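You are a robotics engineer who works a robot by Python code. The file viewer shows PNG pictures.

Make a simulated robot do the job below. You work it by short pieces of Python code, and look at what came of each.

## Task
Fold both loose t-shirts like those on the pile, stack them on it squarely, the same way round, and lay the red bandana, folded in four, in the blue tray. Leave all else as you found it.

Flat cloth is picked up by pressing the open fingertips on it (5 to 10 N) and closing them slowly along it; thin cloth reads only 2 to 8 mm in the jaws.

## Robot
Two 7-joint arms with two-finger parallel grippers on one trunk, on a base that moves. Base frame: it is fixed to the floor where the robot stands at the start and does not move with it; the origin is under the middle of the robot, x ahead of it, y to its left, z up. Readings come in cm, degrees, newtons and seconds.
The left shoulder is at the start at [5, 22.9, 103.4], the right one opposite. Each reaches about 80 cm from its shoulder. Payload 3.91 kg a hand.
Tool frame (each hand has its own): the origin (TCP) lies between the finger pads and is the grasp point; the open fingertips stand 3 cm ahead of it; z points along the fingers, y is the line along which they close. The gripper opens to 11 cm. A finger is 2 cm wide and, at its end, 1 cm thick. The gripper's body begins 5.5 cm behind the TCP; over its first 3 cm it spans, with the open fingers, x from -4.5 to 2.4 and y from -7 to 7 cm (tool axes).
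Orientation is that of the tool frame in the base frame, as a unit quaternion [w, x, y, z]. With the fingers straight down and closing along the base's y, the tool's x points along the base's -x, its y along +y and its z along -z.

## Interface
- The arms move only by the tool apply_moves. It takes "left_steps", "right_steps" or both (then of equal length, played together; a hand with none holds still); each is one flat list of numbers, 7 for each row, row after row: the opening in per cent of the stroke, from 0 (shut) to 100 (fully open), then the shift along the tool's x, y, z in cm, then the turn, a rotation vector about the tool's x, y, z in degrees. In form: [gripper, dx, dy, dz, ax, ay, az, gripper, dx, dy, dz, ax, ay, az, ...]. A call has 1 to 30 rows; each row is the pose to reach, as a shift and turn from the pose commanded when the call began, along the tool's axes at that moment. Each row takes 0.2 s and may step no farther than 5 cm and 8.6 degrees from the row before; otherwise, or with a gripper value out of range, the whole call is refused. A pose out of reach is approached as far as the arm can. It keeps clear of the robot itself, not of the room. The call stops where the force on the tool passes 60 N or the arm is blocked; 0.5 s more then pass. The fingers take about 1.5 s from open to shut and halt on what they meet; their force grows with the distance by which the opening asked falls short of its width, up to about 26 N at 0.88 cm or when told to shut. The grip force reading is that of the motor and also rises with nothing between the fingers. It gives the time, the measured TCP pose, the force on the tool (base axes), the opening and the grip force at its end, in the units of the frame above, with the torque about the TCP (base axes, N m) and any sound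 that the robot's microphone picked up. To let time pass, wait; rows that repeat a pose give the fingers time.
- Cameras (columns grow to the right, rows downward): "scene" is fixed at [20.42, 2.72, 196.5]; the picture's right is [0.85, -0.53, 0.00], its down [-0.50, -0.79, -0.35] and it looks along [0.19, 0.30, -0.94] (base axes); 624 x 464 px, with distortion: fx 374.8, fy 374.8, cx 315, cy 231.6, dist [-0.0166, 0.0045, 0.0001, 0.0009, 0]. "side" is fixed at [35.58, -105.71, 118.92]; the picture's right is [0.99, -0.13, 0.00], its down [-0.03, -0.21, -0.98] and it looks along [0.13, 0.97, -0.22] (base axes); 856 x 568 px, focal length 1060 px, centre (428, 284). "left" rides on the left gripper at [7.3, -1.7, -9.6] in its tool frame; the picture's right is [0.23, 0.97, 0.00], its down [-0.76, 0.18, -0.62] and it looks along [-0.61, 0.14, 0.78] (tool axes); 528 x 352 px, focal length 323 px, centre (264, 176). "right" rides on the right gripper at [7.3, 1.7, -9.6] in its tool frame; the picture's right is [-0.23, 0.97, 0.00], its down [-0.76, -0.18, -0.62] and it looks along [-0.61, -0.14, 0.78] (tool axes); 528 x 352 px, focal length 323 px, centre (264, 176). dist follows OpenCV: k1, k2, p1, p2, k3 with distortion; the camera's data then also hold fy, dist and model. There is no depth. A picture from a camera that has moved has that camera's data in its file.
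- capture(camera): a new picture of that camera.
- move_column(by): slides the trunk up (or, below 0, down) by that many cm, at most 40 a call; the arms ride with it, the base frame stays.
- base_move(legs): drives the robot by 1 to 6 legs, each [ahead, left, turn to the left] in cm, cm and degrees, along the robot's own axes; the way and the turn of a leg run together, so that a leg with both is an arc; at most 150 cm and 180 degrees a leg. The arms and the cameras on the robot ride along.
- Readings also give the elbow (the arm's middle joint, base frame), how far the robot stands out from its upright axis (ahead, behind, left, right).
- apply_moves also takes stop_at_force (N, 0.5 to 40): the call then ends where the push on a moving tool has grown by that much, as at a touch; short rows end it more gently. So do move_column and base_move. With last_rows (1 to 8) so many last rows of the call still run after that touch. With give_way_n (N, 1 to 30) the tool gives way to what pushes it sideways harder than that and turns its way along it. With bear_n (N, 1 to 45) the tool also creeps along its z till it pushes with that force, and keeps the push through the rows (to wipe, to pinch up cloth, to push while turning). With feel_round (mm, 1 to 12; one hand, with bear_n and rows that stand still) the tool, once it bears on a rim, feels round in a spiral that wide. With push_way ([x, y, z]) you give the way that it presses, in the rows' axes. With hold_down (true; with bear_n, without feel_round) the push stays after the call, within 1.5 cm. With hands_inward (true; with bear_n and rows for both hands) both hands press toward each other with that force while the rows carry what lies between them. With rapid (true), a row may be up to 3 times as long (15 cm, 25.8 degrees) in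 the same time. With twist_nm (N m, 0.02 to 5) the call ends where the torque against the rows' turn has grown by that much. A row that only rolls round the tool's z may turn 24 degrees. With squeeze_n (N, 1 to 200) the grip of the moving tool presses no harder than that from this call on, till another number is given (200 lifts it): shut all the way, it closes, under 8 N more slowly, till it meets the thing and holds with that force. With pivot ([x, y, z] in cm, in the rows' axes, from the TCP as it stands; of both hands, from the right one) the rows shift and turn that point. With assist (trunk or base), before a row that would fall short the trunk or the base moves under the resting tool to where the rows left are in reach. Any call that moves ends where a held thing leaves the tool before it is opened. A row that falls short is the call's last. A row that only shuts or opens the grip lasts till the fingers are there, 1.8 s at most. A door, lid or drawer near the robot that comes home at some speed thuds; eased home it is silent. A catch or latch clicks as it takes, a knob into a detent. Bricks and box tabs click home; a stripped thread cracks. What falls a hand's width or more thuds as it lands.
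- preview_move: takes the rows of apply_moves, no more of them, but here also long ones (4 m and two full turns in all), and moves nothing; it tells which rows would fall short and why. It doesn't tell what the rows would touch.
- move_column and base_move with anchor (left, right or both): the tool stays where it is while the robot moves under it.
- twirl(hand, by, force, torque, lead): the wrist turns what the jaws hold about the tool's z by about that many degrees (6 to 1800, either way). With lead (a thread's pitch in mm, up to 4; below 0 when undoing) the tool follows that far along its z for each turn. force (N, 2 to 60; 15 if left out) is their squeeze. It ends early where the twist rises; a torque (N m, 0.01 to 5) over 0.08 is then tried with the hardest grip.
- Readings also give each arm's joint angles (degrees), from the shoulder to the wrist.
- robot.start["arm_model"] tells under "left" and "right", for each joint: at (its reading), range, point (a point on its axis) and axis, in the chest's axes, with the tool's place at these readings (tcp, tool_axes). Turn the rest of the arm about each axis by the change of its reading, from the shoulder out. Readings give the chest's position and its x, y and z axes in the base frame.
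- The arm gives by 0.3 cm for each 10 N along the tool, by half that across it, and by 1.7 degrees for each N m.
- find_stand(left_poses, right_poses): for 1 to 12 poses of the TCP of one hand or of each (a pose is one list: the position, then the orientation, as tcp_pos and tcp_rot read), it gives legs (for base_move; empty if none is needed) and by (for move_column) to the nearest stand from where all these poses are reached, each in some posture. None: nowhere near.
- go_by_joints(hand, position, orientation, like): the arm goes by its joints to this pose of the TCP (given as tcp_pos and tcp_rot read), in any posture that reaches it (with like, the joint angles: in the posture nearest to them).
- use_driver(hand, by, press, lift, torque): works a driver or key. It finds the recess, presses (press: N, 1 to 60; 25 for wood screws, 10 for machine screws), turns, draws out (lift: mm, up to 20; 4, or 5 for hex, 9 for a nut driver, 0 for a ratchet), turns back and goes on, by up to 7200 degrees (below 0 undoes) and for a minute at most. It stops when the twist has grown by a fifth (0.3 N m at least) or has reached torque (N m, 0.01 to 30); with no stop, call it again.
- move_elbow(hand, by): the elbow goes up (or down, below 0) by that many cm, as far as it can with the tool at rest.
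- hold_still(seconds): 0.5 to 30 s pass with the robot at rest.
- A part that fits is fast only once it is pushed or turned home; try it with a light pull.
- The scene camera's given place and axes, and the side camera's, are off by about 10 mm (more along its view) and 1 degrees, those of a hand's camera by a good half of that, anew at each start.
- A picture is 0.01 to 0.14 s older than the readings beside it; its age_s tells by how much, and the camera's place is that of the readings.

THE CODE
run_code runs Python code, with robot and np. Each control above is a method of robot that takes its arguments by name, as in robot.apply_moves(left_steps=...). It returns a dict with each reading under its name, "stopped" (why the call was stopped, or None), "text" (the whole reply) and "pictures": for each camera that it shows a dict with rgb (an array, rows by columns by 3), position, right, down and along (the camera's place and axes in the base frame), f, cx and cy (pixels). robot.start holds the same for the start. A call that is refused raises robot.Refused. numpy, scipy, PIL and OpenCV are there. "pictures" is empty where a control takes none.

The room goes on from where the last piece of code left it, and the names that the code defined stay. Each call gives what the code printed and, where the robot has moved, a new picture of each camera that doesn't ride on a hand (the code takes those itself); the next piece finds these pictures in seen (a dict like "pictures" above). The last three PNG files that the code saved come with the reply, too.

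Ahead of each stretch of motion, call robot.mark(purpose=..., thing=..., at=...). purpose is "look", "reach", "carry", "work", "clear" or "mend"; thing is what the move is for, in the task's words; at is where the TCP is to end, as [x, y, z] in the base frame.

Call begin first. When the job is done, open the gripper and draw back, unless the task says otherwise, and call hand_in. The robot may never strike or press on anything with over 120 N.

Request:
begin()

```text
The code runs in /workdir/runs/start0.
time: 0.0
left_tcp_pos: [27.69, 40.52, 95.88]
left_tcp_rot: [0.003, 0.0, 1.0, -0.003]
left_wrist_force: [0.0, 0.0, 0.0]
left_moment: [0.0, 0.0, 0.0]
left_finger_gap: 10.99
left_grasp_force: 0.0
left_joint angles: [-45.7, 83.0, 73.9, 126.8, 103.6, -114.8, 33.6]
left_elbow: [4.11, 53.89, 101.71]
right_tcp_pos: [41.41, 4.77, 97.48]
right_tcp_rot: [-0.002, 0.003, 1.0, 0.001]
right_wrist_force: [0.0, 0.0, 0.0]
right_moment: [0.0, 0.0, 0.0]
right_finger_gap: 10.99
right_grasp_force: 0.1
right_joint angles: [106.9, 6.2, -86.5, 85.3, -73.5, 96.5, -99.2]
right_elbow: [34.69, -24.31, 112.47]
trunk travel left (down, up): [-25.4, 24.9]
robot x, y, heading: [-0.02, -0.12, 0.1]
stands out: [46.0, 30.0, 60.0, 30.0]
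chest position: [0.0, -0.01, 103.39]
chest axes: [[1.0, 0.0, 0.0], [0.0, 1.0, 0.0], [0.0, 0.0, 1.0]]
at 0 s; pictures: scene, side
```

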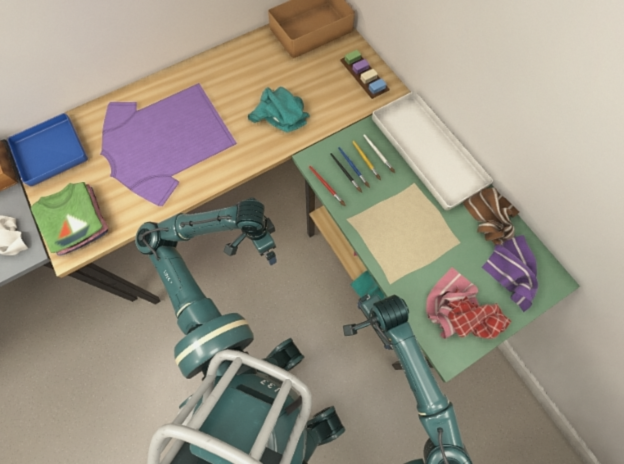

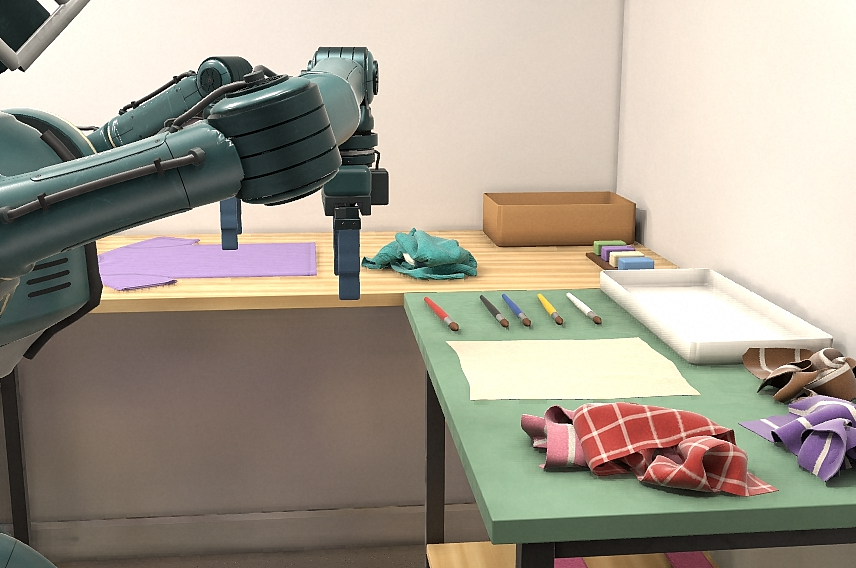

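```python
import numpy as np, cv2
from PIL import Image
print(robot.start.keys())
P=robot.start['pictures']
for k,v in P.items():
    print(k,{a:(b if a!='rgb' else b.shape) for a,b in v.items()})
print(robot.start['arm_model'])
def save(img,name,s=1):
    im=Image.fromarray(img)
    if s!=1: im=im.resize((int(im.width*s),int(im.height*s)),Image.LANCZOS)
    im.save(name)
sc=P['scene']['rgb']
save(sc[40:300,0:330],'a.png',4)
save(sc[150:400,330:600],'b.png',4)
save(P['side']['rgb'][330:520,480:856],'c.png',3)
```

```text
dict_keys(['stopped', 'text', 'time', 'left_tcp_pos', 'left_tcp_rot', 'left_wrist_force', 'left_moment', 'left_finger_gap', 'left_grasp_force', 'left_joint angles', 'left_elbow', 'right_tcp_pos', 'right_tcp_rot', 'right_wrist_force', 'right_moment', 'right_finger_gap', 'right_grasp_force', 'right_joint angles', 'right_elbow', 'trunk travel left (down, up)', 'robot x, y, heading', 'stands out', 'chest position', 'chest axes', 'pictures', 'arm_model'])
scene {'position': array([ 20.42,   2.72, 196.5 ]), 'right': array([ 0.8461, -0.533 ,  0.    ]), 'down': array([-0.4988, -0.7919, -0.3524]), 'along': array([ 0.1878,  0.2982, -0.9359]), 'f': 374.8, 'cx': 315.0, 'cy': 231.6, 'fy': 374.8, 'dist': array([-0.0166,  0.0045,  0.0001,  0.0009,  0.    ]), 'model': 'radial', 'age_s': 0.107, 'rgb': (464, 624, 3)}
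right {'position': array([ 34.3 ,   6.63, 107.04]), 'right': array([2.306e-01, 9.730e-01, 6.000e-04]), 'down': array([ 0.7623, -0.1811,  0.6214]), 'along': array([ 0.6047, -0.1427, -0.7835]), 'f': 322.6, 'cx': 264.0, 'cy': 176.0, 'age_s': 0.027, 'rgb': (352, 528, 3)}
left {'position': array([ 20.29,  38.87, 105.44]), 'right': array([-0.2287,  0.9735, -0.0062]), 'down': array([0.7576, 0.182 , 0.6268]), 'along': array([ 0.6113,  0.1387, -0.7793]), 'f': 322.6, 'cx': 264.0, 'cy': 176.0, 'age_s': 0.019, 'rgb': (352, 528, 3)}
side {'position': array([  35.58, -105.71,  118.92]), 'right': array([ 0.991 , -0.1337,  0.    ]), 'down': array([-0.0289, -0.2141, -0.9764]), 'along': array([ 0.1306,  0.9676, -0.216 ]), 'f': 1059.9, 'cx': 428.0, 'cy': 284.0, 'age_s': 0.071, 'rgb': (568, 856, 3)}
{'left': {'at': [-45.71, 83.02, 73.89, 126.78, 103.63, -114.76, 33.58], 'range': [[-66.0, 170.0], [-23.0, 147.0], [-147.0, 147.0], [2.0, 144.0], [-164.0, 164.0], [-115.0, 115.0], [-172.0, 172.0]], 'point': [[5.0, 16.46, 0.0], [5.0, 22.9, 0.0], [4.19, 32.13, -0.79], [4.06, 53.9, -1.7], [12.2, 50.83, 2.81], [27.59, 40.61, 11.48], [27.61, 40.58, 5.98]], 'axis': [[0.0, -1.0, 0.0], [0.6983, 0.0, -0.7158], [0.087, -0.9926, 0.0849], [0.4738, -0.0337, -0.88], [-0.754, 0.5007, -0.4251], [-0.5538, -0.8327, 0.0015], [-0.005, 0.0051, 1.0]], 'slides': [False, False, False, False, False, False, False], 'tcp': [27.68, 40.52, -7.52], 'tool_axes': [[-1.0, 0.0008, -0.005], [0.0008, 1.0, -0.0051], [0.005, -0.0051, -1.0]]}, 'right': {'at': [106.87, 6.21, -86.5, 85.25, -73.45, 96.46, -99.16], 'range': [[-66.0, 170.0], [-23.0, 147.0], [-147.0, 147.0], [2.0, 144.0], [-164.0, 164.0], [-115.0, 115.0], [-172.0, 172.0]], 'point': [[5.0, -16.46, 0.0], [5.0, -22.9, 0.0], [13.85, -23.91, 2.68], [34.66, -24.27, 9.12], [38.12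, -15.24, 10.77], [41.47, 4.75, 13.08], [41.45, 4.75, 7.58]], 'axis': [[0.0, -1.0, 0.0], [0.2902, 0.0, -0.957], [0.9514, -0.1082, 0.2885], [-0.296, -0.0606, 0.9533], [0.1641, 0.9799, 0.1133], [-0.9863, 0.1648, 0.0031], [-0.0029, 0.0012, -1.0]], 'slides': [False, False, False, False, False, False, False], 'tcp': [41.41, 4.77, -5.92], 'tool_axes': [[-1.0, 0.0056, 0.0029], [0.0056, 1.0, 0.0012], [-0.0029, 0.0012, -1.0]]}}
at 0 s; pictures: a.png, b.png, c.png
```

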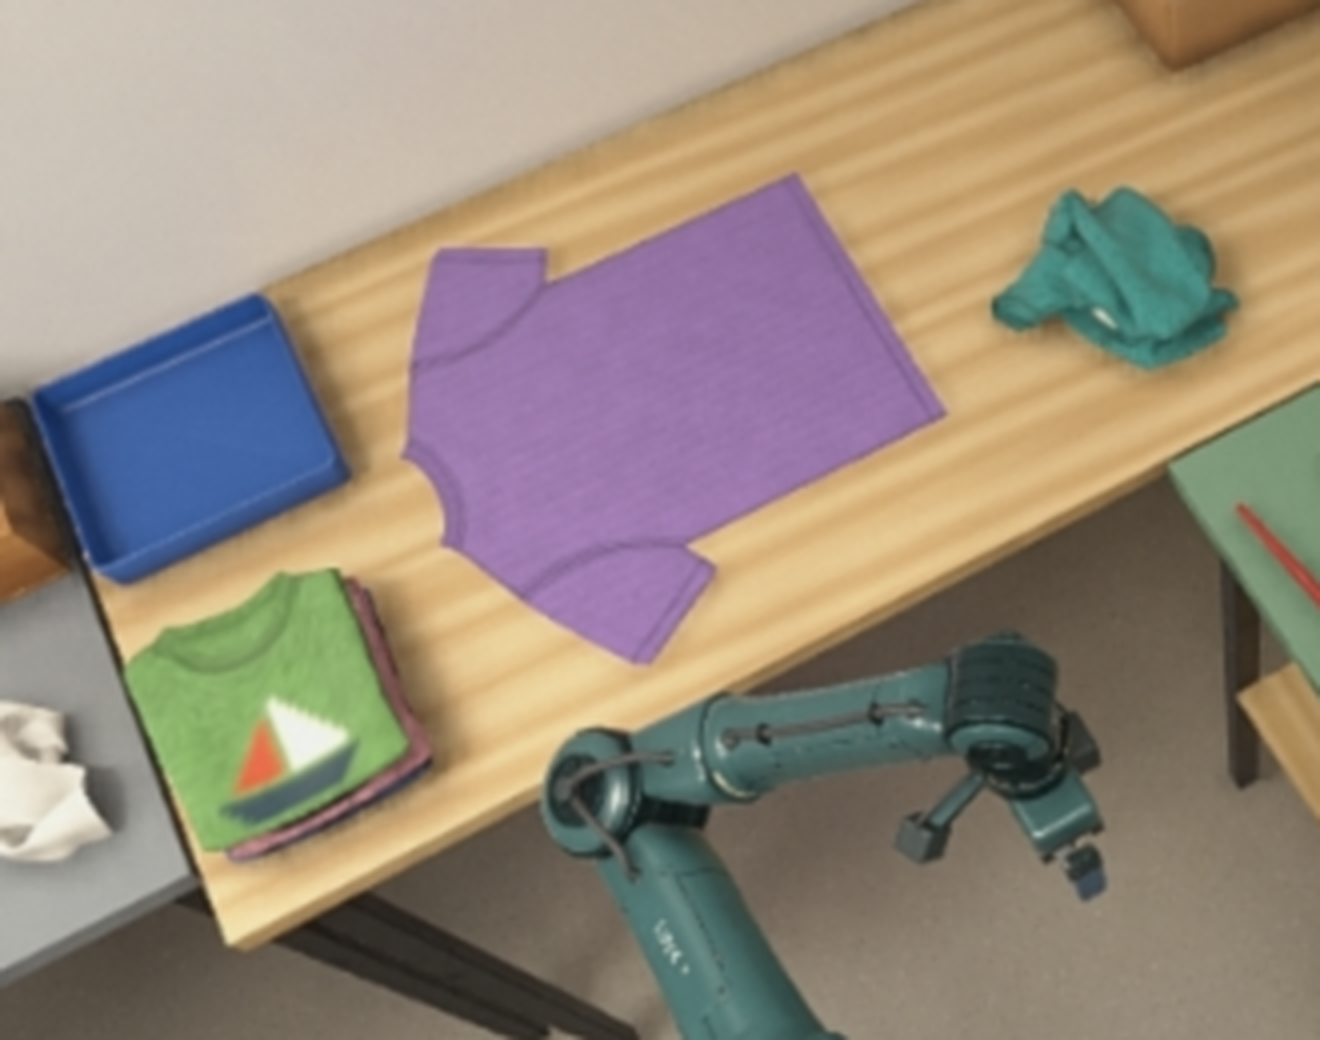

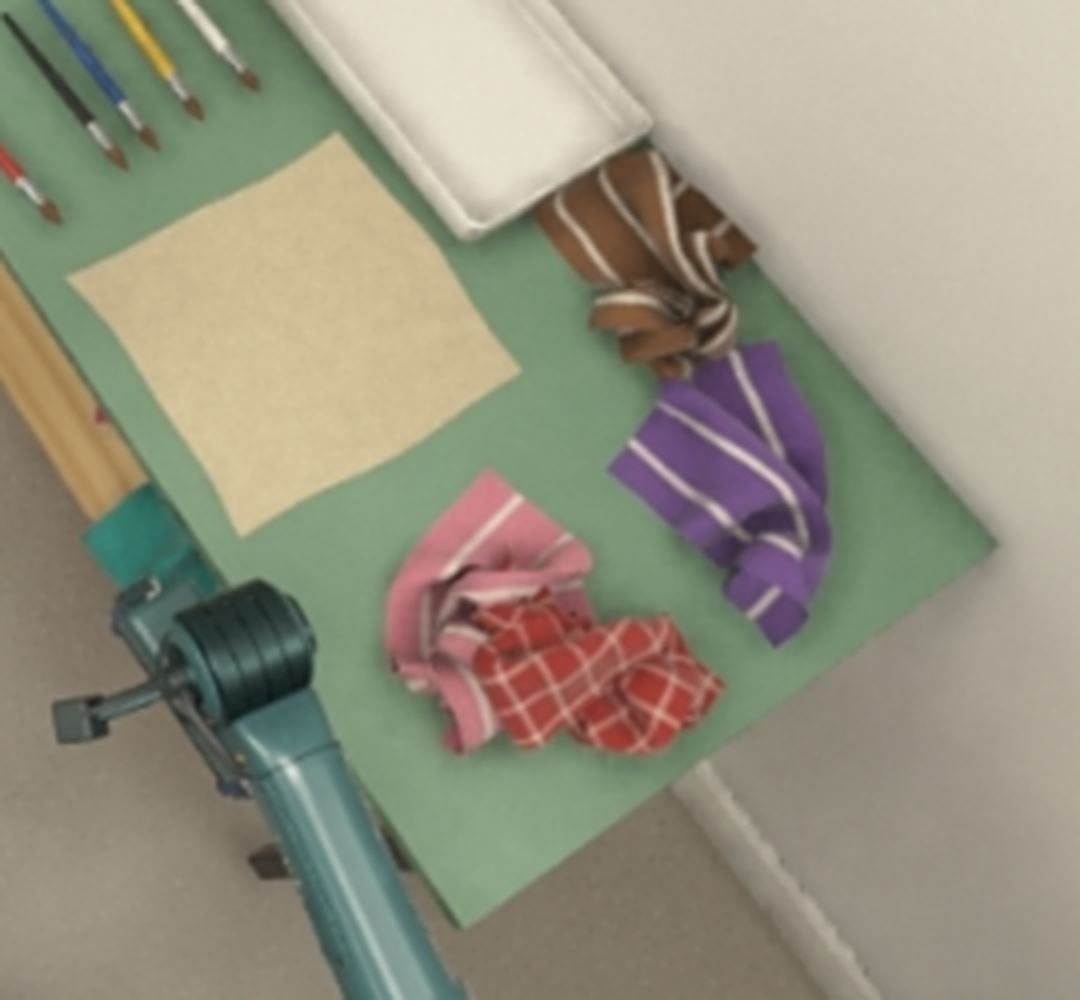

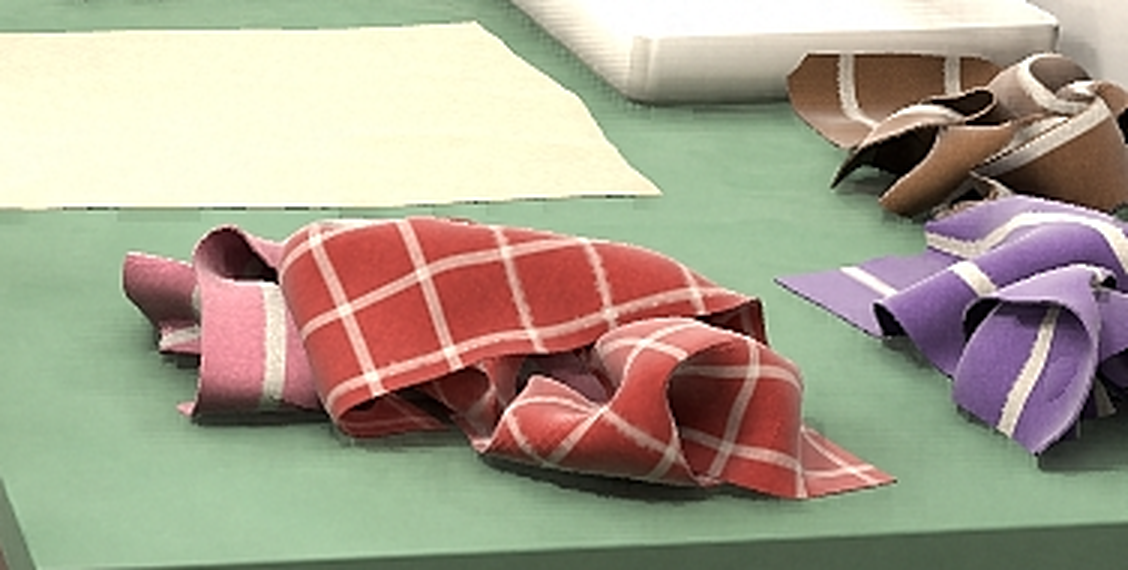

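```python
def ray(cam,u,v):
    x=(u-cam['cx'])/cam['f']; y=(v-cam['cy'])/cam.get('fy',cam['f'])
    if 'dist' in cam and cam['dist'] is not None:
        K=np.array([[cam['f'],0,cam['cx']],[0,cam.get('fy',cam['f']),cam['cy']],[0,0,1]])
        p=cv2.undistortPoints(np.array([[[u,v]]],float),K,np.array(cam['dist'],float))[0,0]
        x,y=p
    d=x*np.array(cam['right'])+y*np.array(cam['down'])+np.array(cam['along'])
    return np.array(cam['position'],float),d/np.linalg.norm(d)
def onz(cam,u,v,z):
    o,d=ray(cam,u,v); return o+d*(z-o[2])/d[2]
def proj(cam,p):
    p=np.atleast_2d(np.array(p,float))-cam['position']
    x=p@cam['right']/(p@cam['along']); y=p@cam['down']/(p@cam['along'])
    if 'dist' in cam and cam['dist'] is not None:
        k1,k2,p1,p2,k3=cam['dist']; r2=x*x+y*y; r=1+k1*r2+k2*r2*r2+k3*r2**3
        x,y=x*r+2*p1*x*y+p2*(r2+2*x*x), y*r+p1*(r2+2*y*y)+2*p2*x*y
    return np.stack([x*cam['f']+cam['cx'],y*cam.get('fy',cam['f'])+cam['cy']],-1)
def tri(*obs):
    A=np.zeros((3,3));b=np.zeros(3);rs=[]
    for c,u,v in obs:
        o,d=ray(c,u,v);M=np.eye(3)-np.outer(d,d);A+=M;b+=M@o;rs.append((o,d))
    p=np.linalg.solve(A,b)
    return p.round(2),[round(float(np.linalg.norm(np.cross(p-o,d))),2) for o,d in rs]
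S,D=P['scene'],P['side']
print('green corner far-left',tri((S,292.5,156.5),(D,404,293)))
print('green corner near-left',tri((S,446,382),(D,493,521)))
print('beige corners',tri((S,347,219),(D,446,341)),tri((S,414.5,183),(D,638,337)),tri((S,460,243),(D,700,395)),tri((S,390.5,284),(D,470,400)))
print('purple hem',tri((S,236,143.5),(D,316,275)),tri((S,199,83.5),(D,315,242)))
save(P['left']['rgb'],'a.png',2);save(P['right']['rgb'],'b.png',2)
save(D['rgb'][180:330,80:520],'c.png',3)
```

```text
green corner far-left (array([54.03, 69.77, 78.04]), [1.13, 1.13])
green corner near-left (array([ 52.28, -20.18,  78.01]), [0.67, 0.67])
beige corners (array([56.79, 38.52, 78.1 ]), [0.87, 0.87]) (array([84.84, 37.21, 77.96]), [0.77, 0.77]) (array([83.89, 11.07, 77.86]), [0.68, 0.68]) (array([55.83, 12.29, 78.16]), [0.72, 0.72])
purple hem (array([39.32, 85.66, 78.3 ]), [1.36, 1.36]) (array([ 40.04, 118.23,  78.6 ]), [1.45, 1.45])
at 0 s; pictures: a.png, b.png, c.png
```

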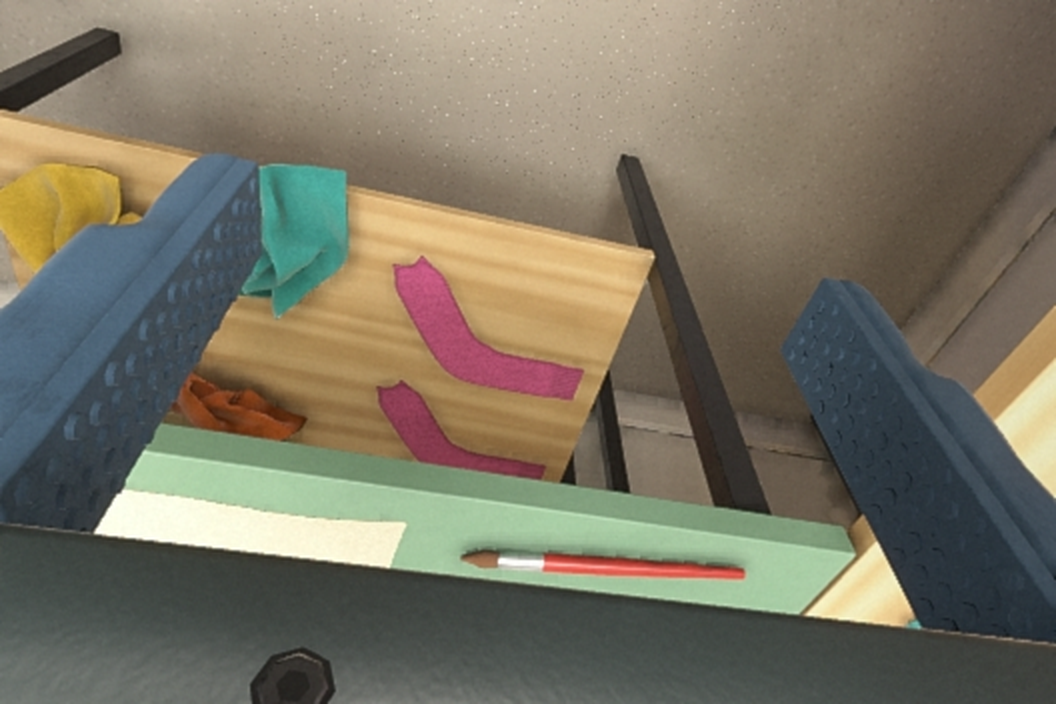

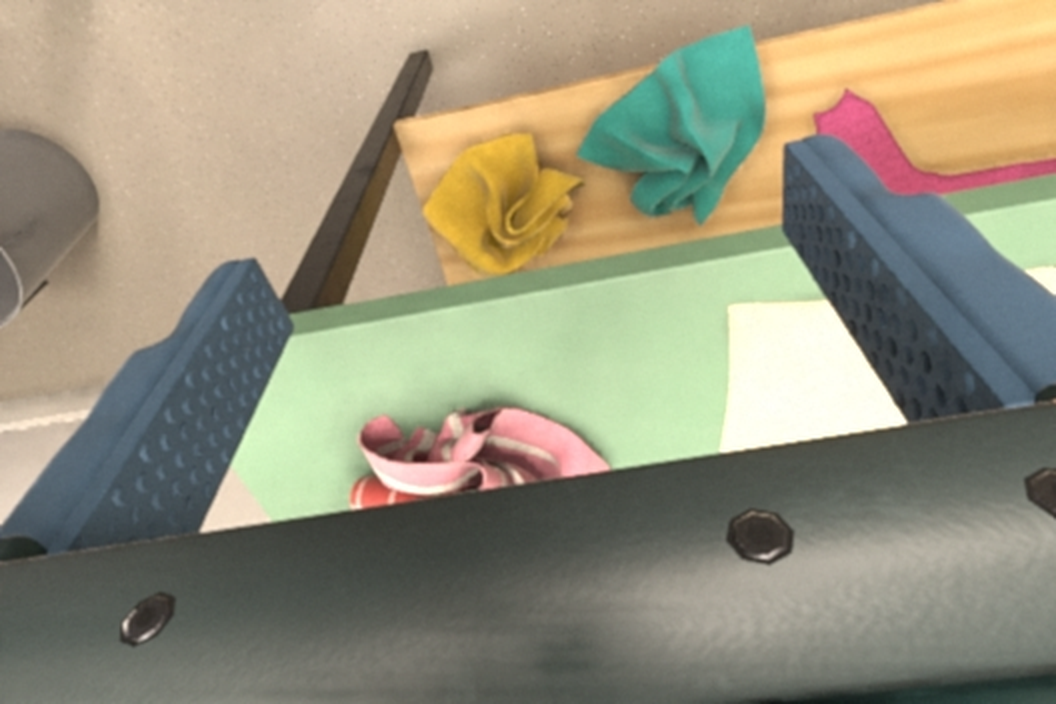

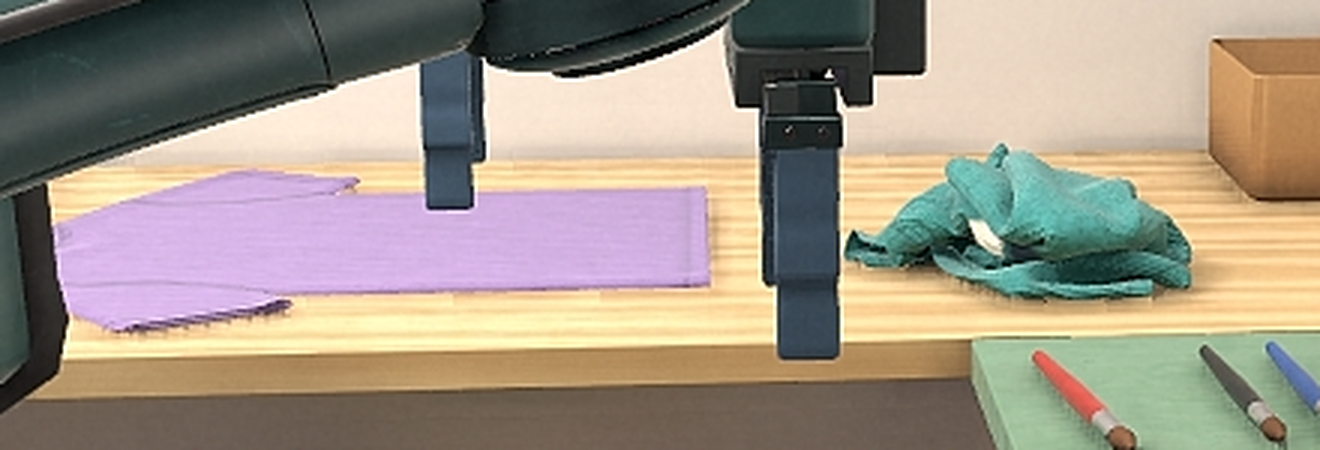

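```python
def ortho(cam,x0,x1,y0,y1,z=78,s=8,grid=10,name=None,marks=()):
    W=int((x1-x0)*s);H=int((y1-y0)*s)
    xs=x0+(np.arange(W)+.5)/s; ys=y1-(np.arange(H)+.5)/s
    X,Y=np.meshgrid(xs,ys)
    pts=np.stack([X.ravel(),Y.ravel(),np.full(X.size,z)],-1)
    uv=proj(cam,pts).astype(np.float32)
    behind=((pts-cam['position'])@cam['along'])<=1
    uv[behind]=-10
    im=cv2.remap(cam['rgb'],uv[:,0].reshape(H,W),uv[:,1].reshape(H,W),cv2.INTER_CUBIC)
    if grid:
        ov=im.copy()
        for x in np.arange(np.ceil(x0/grid)*grid,x1,grid):
            c=int((x-x0)*s);cv2.line(ov,(c,0),(c,H),(255,255,255),1)
        for y in np.arange(np.ceil(y0/grid)*grid,y1,grid):
            r=int((y1-y)*s);cv2.line(ov,(0,r),(W,r),(255,255,255),1)
        im=cv2.addWeighted(ov,.35,im,.65,0)
        for x in np.arange(np.ceil(x0/grid)*grid,x1,grid):
            c=int((x-x0)*s);cv2.putText(im,'%g'%x,(c+2,12),0,.45,(0,0,0),1,cv2.LINE_AA)
        for y in np.arange(np.ceil(y0/grid)*grid,y1,grid):
            r=int((y1-y)*s);cv2.putText(im,'%g'%y,(2,r-2),0,.45,(0,0,0),1,cv2.LINE_AA)
    for m in marks:
        cv2.drawMarker(im,(int((m[0]-x0)*s),int((y1-m[1])*s)),(255,0,0),cv2.MARKER_CROSS,12,1)
    if name: Image.fromarray(im).save(name)
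    return im
ortho(S,-60,120,-35,145,s=6,name='a.png')
ortho(S,-50,50,60,140,s=13,name='b.png');
ortho(S,-45,-5,70,110,z=82,s=24,grid=5,name='c.png');
```

```text
at 0 s; pictures: a.png, b.png, c.png
```

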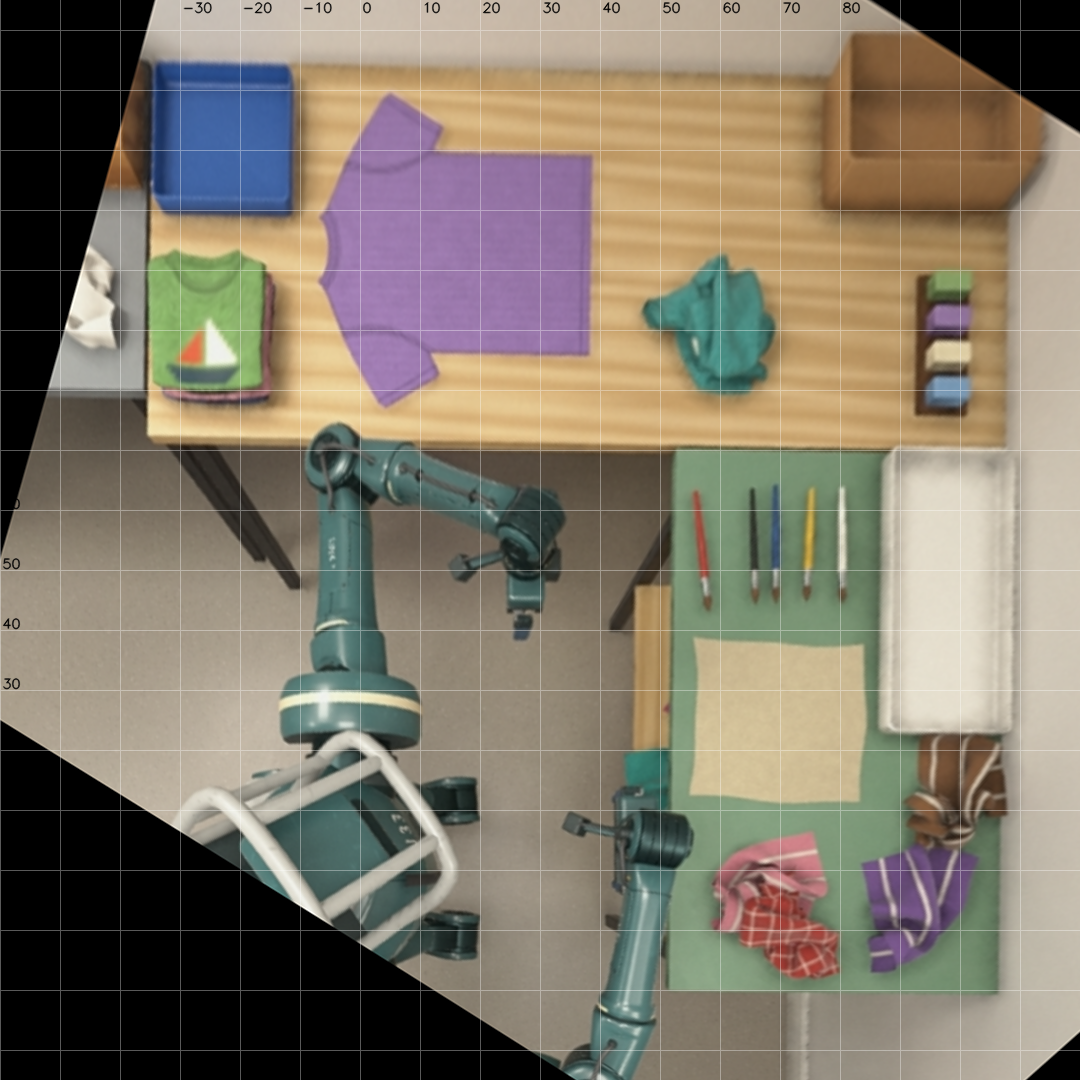

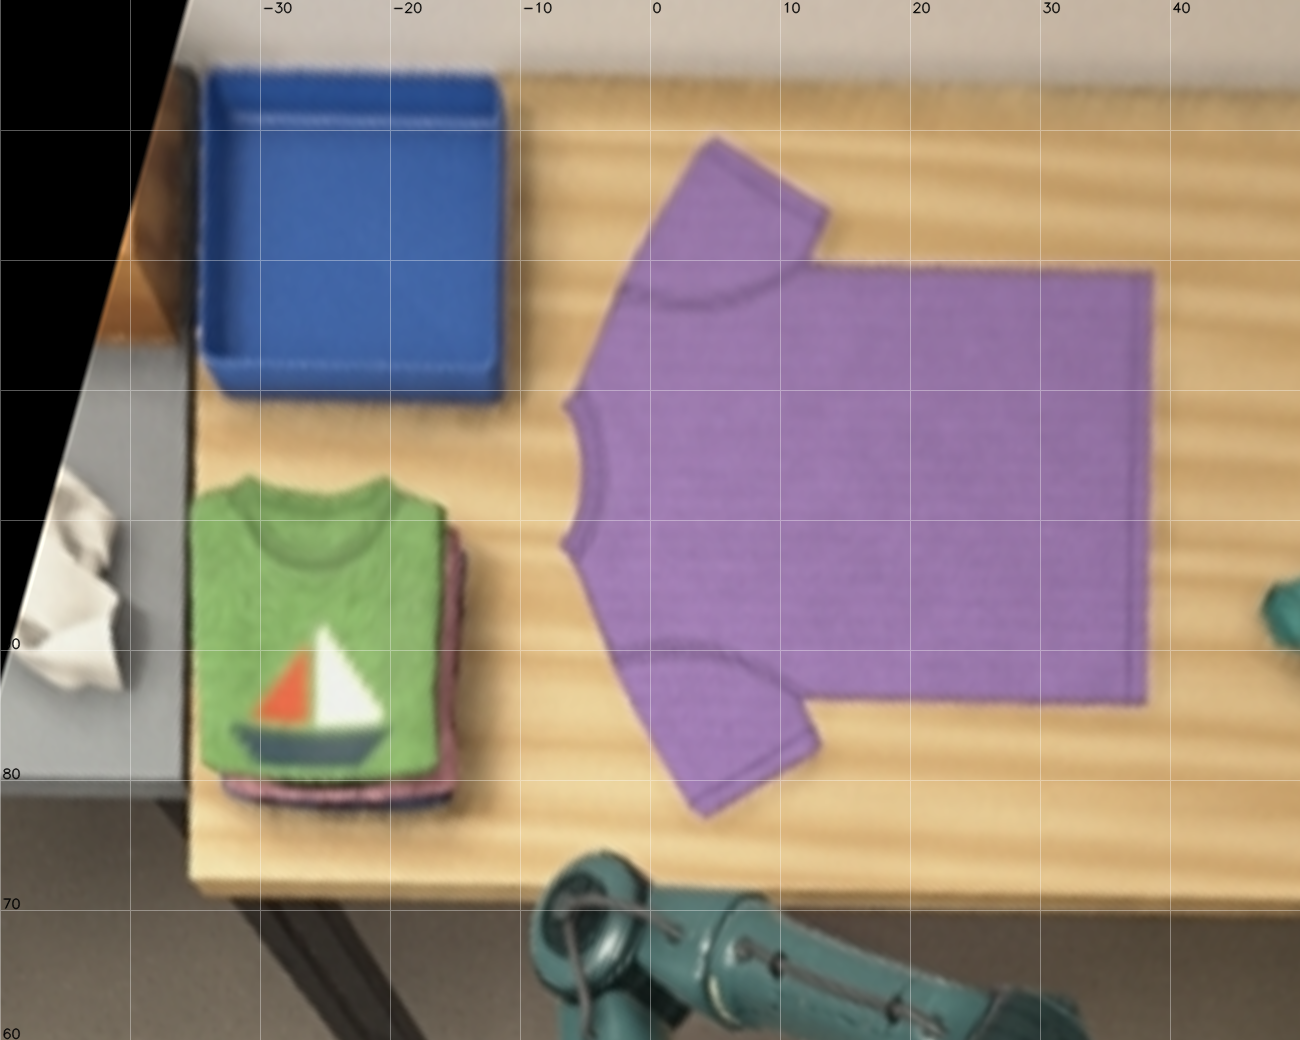

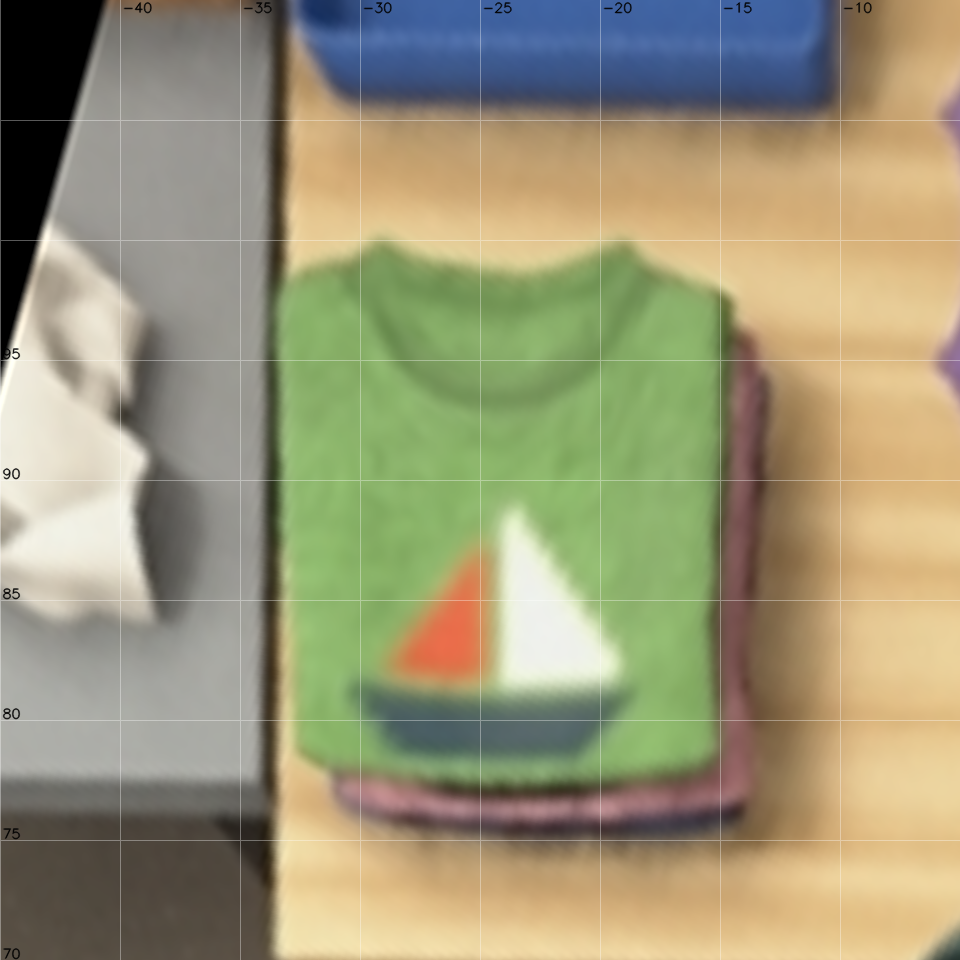

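```python
save(sc[300:464,130:400],'a.png',4)
save(D['rgb'][0:568,0:300],'b.png',2)
for uv in [(100,295),(97,245),(25,358),(0,378),(55,568),(0,532)]:
    o,d=ray(D,*uv)
    print(uv,[ (o+d*(y-o[1])/d[1]).round(1) for y in (-18,-10,0,10,18)])
from scipy.spatial.transform import Rotation as Rot
def q2R(q): return Rot.from_quat([q[1],q[2],q[3],q[0]]).as_matrix()
def R2q(R):
    x,y,z,w=Rot.from_matrix(R).as_quat(); return [float(w),float(x),float(y),float(z)]
R0=np.diag([-1.,1,-1])
def ori(yaw,tilt=0,roll=0):
    # yaw: heading of the hand (tool -x) ; tilt>0: fingers lean forward along heading; roll about heading
    return Rot.from_euler('z',yaw,degrees=True).as_matrix()@Rot.from_euler('y',-tilt,degrees=True).as_matrix()@Rot.from_euler('x',roll,degrees=True).as_matrix()@R0
print(ori(90,30).round(2))
for t in (0,20,35):
    print(t,robot.find_stand(left_poses=[[7,125,81]+R2q(ori(90,t))],right_poses=[[36,117,81]+R2q(ori(90,t))]))
```

```text
(100, 295) [array([ 20.2, -18. ,  99.2]), array([ 18.8, -10. ,  97.4]), array([17.1,  0. , 95.2]), array([15.3, 10. , 92.9]), array([13.9, 18. , 91.1])]
(97, 245) [array([ 20.2, -18. , 103.4]), array([ 18.8, -10. , 102. ]), array([ 17.1,   0. , 100.2]), array([15.4, 10. , 98.4]), array([14., 18., 97.])]
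(25, 358) [array([ 13.9, -18. ,  94.1]), array([ 11.9, -10. ,  91.8]), array([ 9.4,  0. , 89. ]), array([ 7. , 10. , 86.2]), array([ 5. , 18. , 83.9])]
(0, 378) [array([ 11.8, -18. ,  92.4]), array([  9.6, -10. ,  90. ]), array([ 6.9,  0. , 87. ]), array([ 4.2, 10. , 84. ]), array([ 2. , 18. , 81.6])]
(55, 568) [array([ 14.9, -18. ,  75.2]), array([ 13. , -10. ,  71.2]), array([10.6,  0. , 66.2]), array([ 8.3, 10. , 61.2]), array([ 6.4, 18. , 57.2])]
(0, 532) [array([ 10.6, -18. ,  78.8]), array([  8.4, -10. ,  75.1]), array([ 5.5,  0. , 70.6]), array([ 2.7, 10. , 66. ]), array([ 0.4, 18. , 62.3])]
[[-0.   -1.    0.  ]
 [-0.87  0.    0.5 ]
 [-0.5   0.   -0.87]]
0 {'stopped': None, 'text': 'legs: None\nby: None', 'legs': None, 'by': None, 'pictures': {}}
20 {'stopped': None, 'text': 'legs: None\nby: None', 'legs': None, 'by': None, 'pictures': {}}
35 {'stopped': None, 'text': 'legs: [[22.5, 52.5, 0.0], [0.0, 0.0, 90.0]]\nby: -10.0', 'legs': [[22.5, 52.5, 0.0], [0.0, 0.0, 90.0]], 'by': -10.0, 'pictures': {}}
at 0 s; pictures: scene, side, a.png, b.png
```

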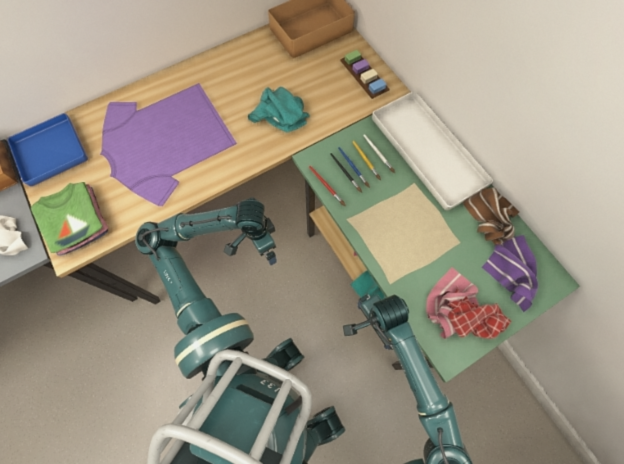

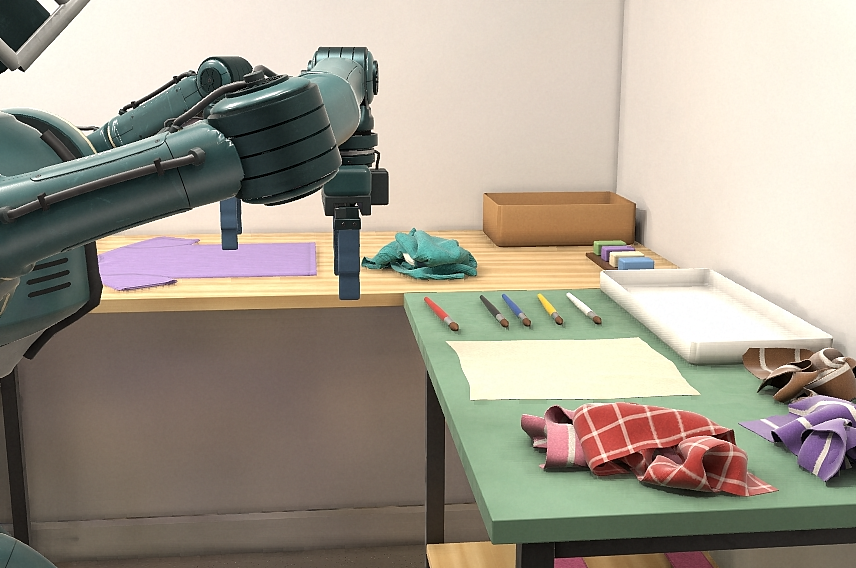

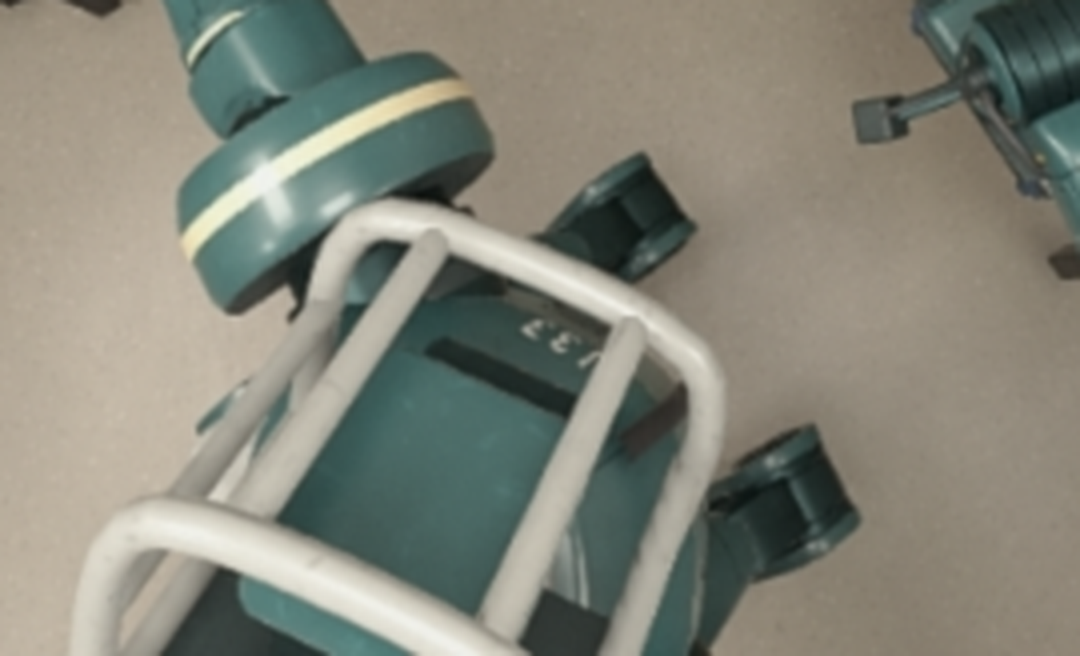

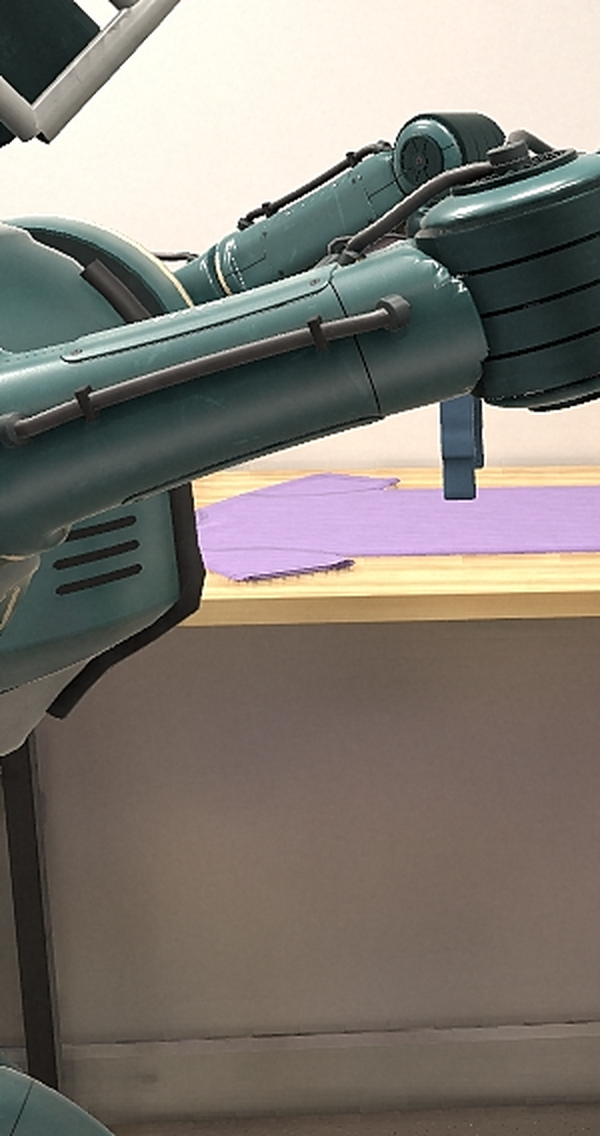

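```python
from scipy.optimize import least_squares
AM=robot.start['arm_model']
def fk(h,q,full=False):
    m=AM[h];R=np.eye(3);t=np.zeros(3);pts=[]
    for i in range(7):
        p=np.array(m['point'][i]);a=np.array(m['axis'][i]);a=a/np.linalg.norm(a)
        pts.append(R@p+t)
        Ri=Rot.from_rotvec(a*np.radians(q[i]-m['at'][i])).as_matrix()
        t=R@(p-Ri@p)+t;R=R@Ri
    T=np.array(m['tool_axes']).T
    if full: return R@np.array(m['tcp'])+t,R@T,pts
    return R@np.array(m['tcp'])+t,R@T
def chestT(x,y,hd,z=103.39): return np.array([x,y,z]),Rot.from_euler('z',hd,degrees=True).as_matrix()
def ik(h,p,R,ch,q0,w=0.01):
    c,Rc=ch;pl=Rc.T@(np.array(p)-c);Rl=Rc.T@R
    rg=np.array(AM[h]['range']);q0=np.clip(np.array(q0,float),rg[:,0]+.01,rg[:,1]-.01)
    def f(q):
        a,b=fk(h,q);return np.r_[a-pl,np.degrees(Rot.from_matrix(b@Rl.T).as_rotvec())*.5,(q-q0)*w*.1]
    s=least_squares(f,q0,bounds=(rg[:,0],rg[:,1]),max_nfev=60)
    return s.x,float(np.linalg.norm(s.fun[:6]))
for h in ('left','right'):
    print(h,[np.round(a,1) for a in fk(h,np.zeros(7),True)[2]],fk(h,np.zeros(7))[0].round(1),fk(h,np.zeros(7))[1].round(2))
def tip2tcp(p,R): return np.array(p,float)-3*R[:,2]
ch=chestT(19,51,90)
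rng=np.random.default_rng(0)
def sols(h,p,R,ch,n=14):
    out=[];rg=np.array(AM[h]['range'])
    for i in range(n):
        q,e=ik(h,p,R,ch,rng.uniform(rg[:,0],rg[:,1])*.8 if i else AM[h]['at'])
        if e<.2: out.append((q.round(0).tolist(),(ch[1]@fk(h,q,True)[2][3]+ch[0]).round(0).tolist()))
    return out
for h,p,R in [('left',[7,126,78],ori(90,35)),('right',[35.5,117.5,78],ori(90,20))]:
    print(h);[print(s) for s in sols(h,tip2tcp(p,R),R,ch,8)]
```

```text
left [array([ 5. , 16.5,  0. ]), array([ 5. , 22.9,  0. ]), array([ 5. , 22.9, -9.3]), array([  7. ,  22.9, -31. ]), array([  5. ,  22.9, -40.6]), array([  5. ,  22.9, -61. ]), array([  5. ,  22.9, -66.5])] [  5.   22.9 -80. ] [[-1. -0.  0.]
 [-0.  1.  0.]
 [-0. -0. -1.]]
right [array([  5. , -16.5,   0. ]), array([  5. , -22.9,   0. ]), array([  5. , -22.9,  -9.3]), array([  7. , -22.9, -31. ]), array([  5. , -22.9, -40.6]), array([  5. , -22.9, -61. ]), array([  5. , -22.9, -66.5])] [  5.  -22.9 -80. ] [[-1. -0.  0.]
 [-0.  1. -0.]
 [-0. -0. -1.]]
left
([94.0, 5.0, -125.0, 39.0, 97.0, -43.0, 41.0], [-5.0, 87.0, 104.0])
([98.0, -23.0, 142.0, 39.0, -132.0, -33.0, -5.0], [7.0, 85.0, 106.0])
([98.0, -23.0, 142.0, 39.0, -132.0, -33.0, -5.0], [7.0, 85.0, 106.0])
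([64.0, -15.0, 12.0, 39.0, -21.0, -67.0, 5.0], [4.0, 84.0, 92.0])
([79.0, 8.0, -80.0, 39.0, -123.0, 58.0, -144.0], [-6.0, 86.0, 98.0])
right
([91.0, 23.0, -102.0, 61.0, -97.0, 65.0, -138.0], [52.0, 85.0, 103.0])
([90.0, 23.0, -100.0, 61.0, -99.0, 66.0, -138.0], [52.0, 85.0, 103.0])
([56.0, 1.0, -15.0, 61.0, 9.0, -96.0, 13.0], [42.0, 83.0, 88.0])
([64.0, 15.0, -44.0, 61.0, 38.0, -89.0, 28.0], [48.0, 84.0, 91.0])
([64.0, 15.0, -44.0, 61.0, 38.0, -89.0, 28.0], [48.0, 84.0, 91.0])
([69.0, 19.0, -57.0, 61.0, 49.0, -84.0, 33.0], [50.0, 84.0, 94.0])
at 0 s; pictures: none, as the robot has not moved
```

```python
ST={}
def rd(r,show=True):
    ST.update({k:v for k,v in r.items() if k not in('pictures','text')})
    if show:
        print('t',r.get('time'),'stopped:',r.get('stopped'))
        for h in('left','right'):
            if h+'_tcp_pos' in r:
                R=q2R(r[h+'_tcp_rot']);p=np.array(r[h+'_tcp_pos'])
                print(' ',h,'tcp',p,'tip',(p+3*R[:,2]).round(2),'z',R[:,2].round(2),'F',r.get(h+'_wrist_force'),'gap',r.get(h+'_finger_gap'),'grip',r.get(h+'_grasp_force'),'q',r.get(h+'_joint angles'),'elb',r.get(h+'_elbow'))
        print('  base',r.get('robot x, y, heading'),'chest',r.get('chest position'))
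    return r
rd(robot.start,False)
robot.mark(purpose='reach',thing='purple t-shirt',at=[15,92,97])
r=rd(robot.base_move(legs=[[17.3,6.8,30]]))
print(r['text'])
```

```text
t 2.0 stopped: None
  left tcp [18.89 59.84 95.88] tip [18.91 59.83 92.88] z [ 0.01 -0.   -1.  ] F [-0.1, -0.1, -0.1] gap 10.99 grip 0.0 q [-45.7, 83.0, 73.9, 126.8, 103.6, -114.8, 33.6] elb [-8.31, 59.72, 101.71]
  right tcp [48.58 35.62 97.49] tip [48.57 35.62 94.49] z [-0. -0. -1.] F [0.2, -0.1, -0.1] gap 10.99 grip 0.1 q [106.9, 6.2, -86.5, 85.2, -73.4, 96.5, -99.2] elb [57.2, 7.09, 112.53]
  base [14.98, 10.86, 29.9] chest [15.04, 10.9, 103.37]
time: 2.0
left_tcp_pos: [18.89, 59.84, 95.88]
left_tcp_rot: [0.003, -0.257, 0.966, -0.002]
left_wrist_force: [-0.1, -0.1, -0.1]
left_moment: [0.0, -0.01, 0.0]
left_finger_gap: 10.99
left_grasp_force: 0.0
left_joint angles: [-45.7, 83.0, 73.9, 126.8, 103.6, -114.8, 33.6]
left_elbow: [-8.31, 59.72, 101.71]
right_tcp_pos: [48.58, 35.62, 97.49]
right_tcp_rot: [-0.002, -0.254, 0.967, 0.0]
right_wrist_force: [0.2, -0.1, -0.1]
right_moment: [0.0, 0.03, 0.0]
right_finger_gap: 10.99
right_grasp_force: 0.1
right_joint angles: [106.9, 6.2, -86.5, 85.2, -73.4, 96.5, -99.2]
right_elbow: [57.2, 7.09, 112.53]
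trunk travel left (down, up): [-25.4, 24.9]
robot x, y, heading: [14.98, 10.86, 29.9]
stands out: [46.0, 30.0, 60.0, 30.0]
chest position: [15.04, 10.9, 103.37]
chest axes: [[0.8678, 0.497, 0.0], [-0.497, 0.8678, 0.0002], [0.0001, -0.0001, 1.0]]
at 2 s; pictures: scene, side
```

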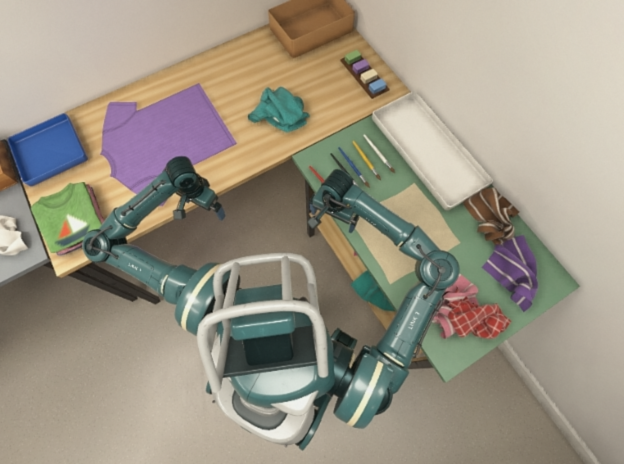

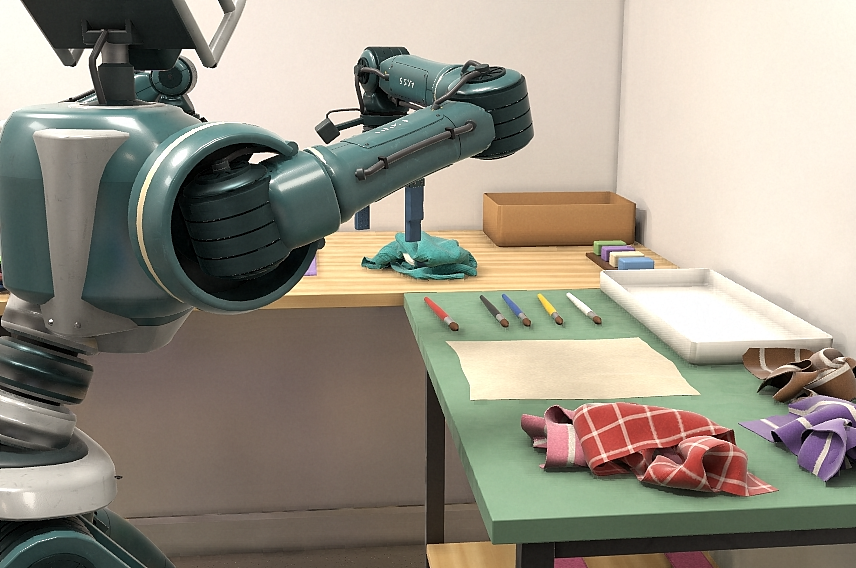

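```python
def orT(tilt,yaw=90,roll=0):
    # camera on the far/upper side
    return ori(yaw,tilt,roll)@Rot.from_euler('z',180,degrees=True).as_matrix()
def pose(p,R): return list(map(float,tip2tcp(p,R)))+R2q(R)
for t in (-10,0,10,20,35):
    print(t,robot.find_stand(left_poses=[pose([7,126,78],orT(t))],right_poses=[pose([35.5,118,78],orT(t-10))])['text'].replace('\n',' '))
D2=seen['side']
for uv,y in [((117,478),8),((175,568),12),((95,352),8),((190,315),10),((325,243),18),((100,510),5)]:
    o,d=ray(D2,*uv);p=o+d*(y-o[1])/d[1];print(uv,p.round(1))
S2=seen['scene']
ortho(S2,45,110,-25,40,s=14,name='a.png');
c=robot.capture(camera='left')['pictures']['left'];save(c['rgb'],'b.png',2);L1=c
c=robot.capture(camera='right')['pictures']['right'];save(c['rgb'],'c.png',2);R1=c
```

```text
-10 legs: None by: None
0 legs: None by: None
10 legs: None by: None
20 legs: [[30.0, 37.5, 0.0], [0.0, 0.0, 60.0]] by: 0.0
35 legs: [[30.0, 37.5, 0.0], [0.0, 0.0, 60.0]] by: 0.0
(117, 478) [16.1  8.  72.5]
(175, 568) [21.4 12.  59.2]
(95, 352) [14.7  8.  87.1]
(190, 315) [24.8 10.  90.4]
(325, 243) [40.  18.  96.6]
(100, 510) [14.6  5.  70.2]
at 2 s; pictures: scene, side, a.png, b.png, c.png
```

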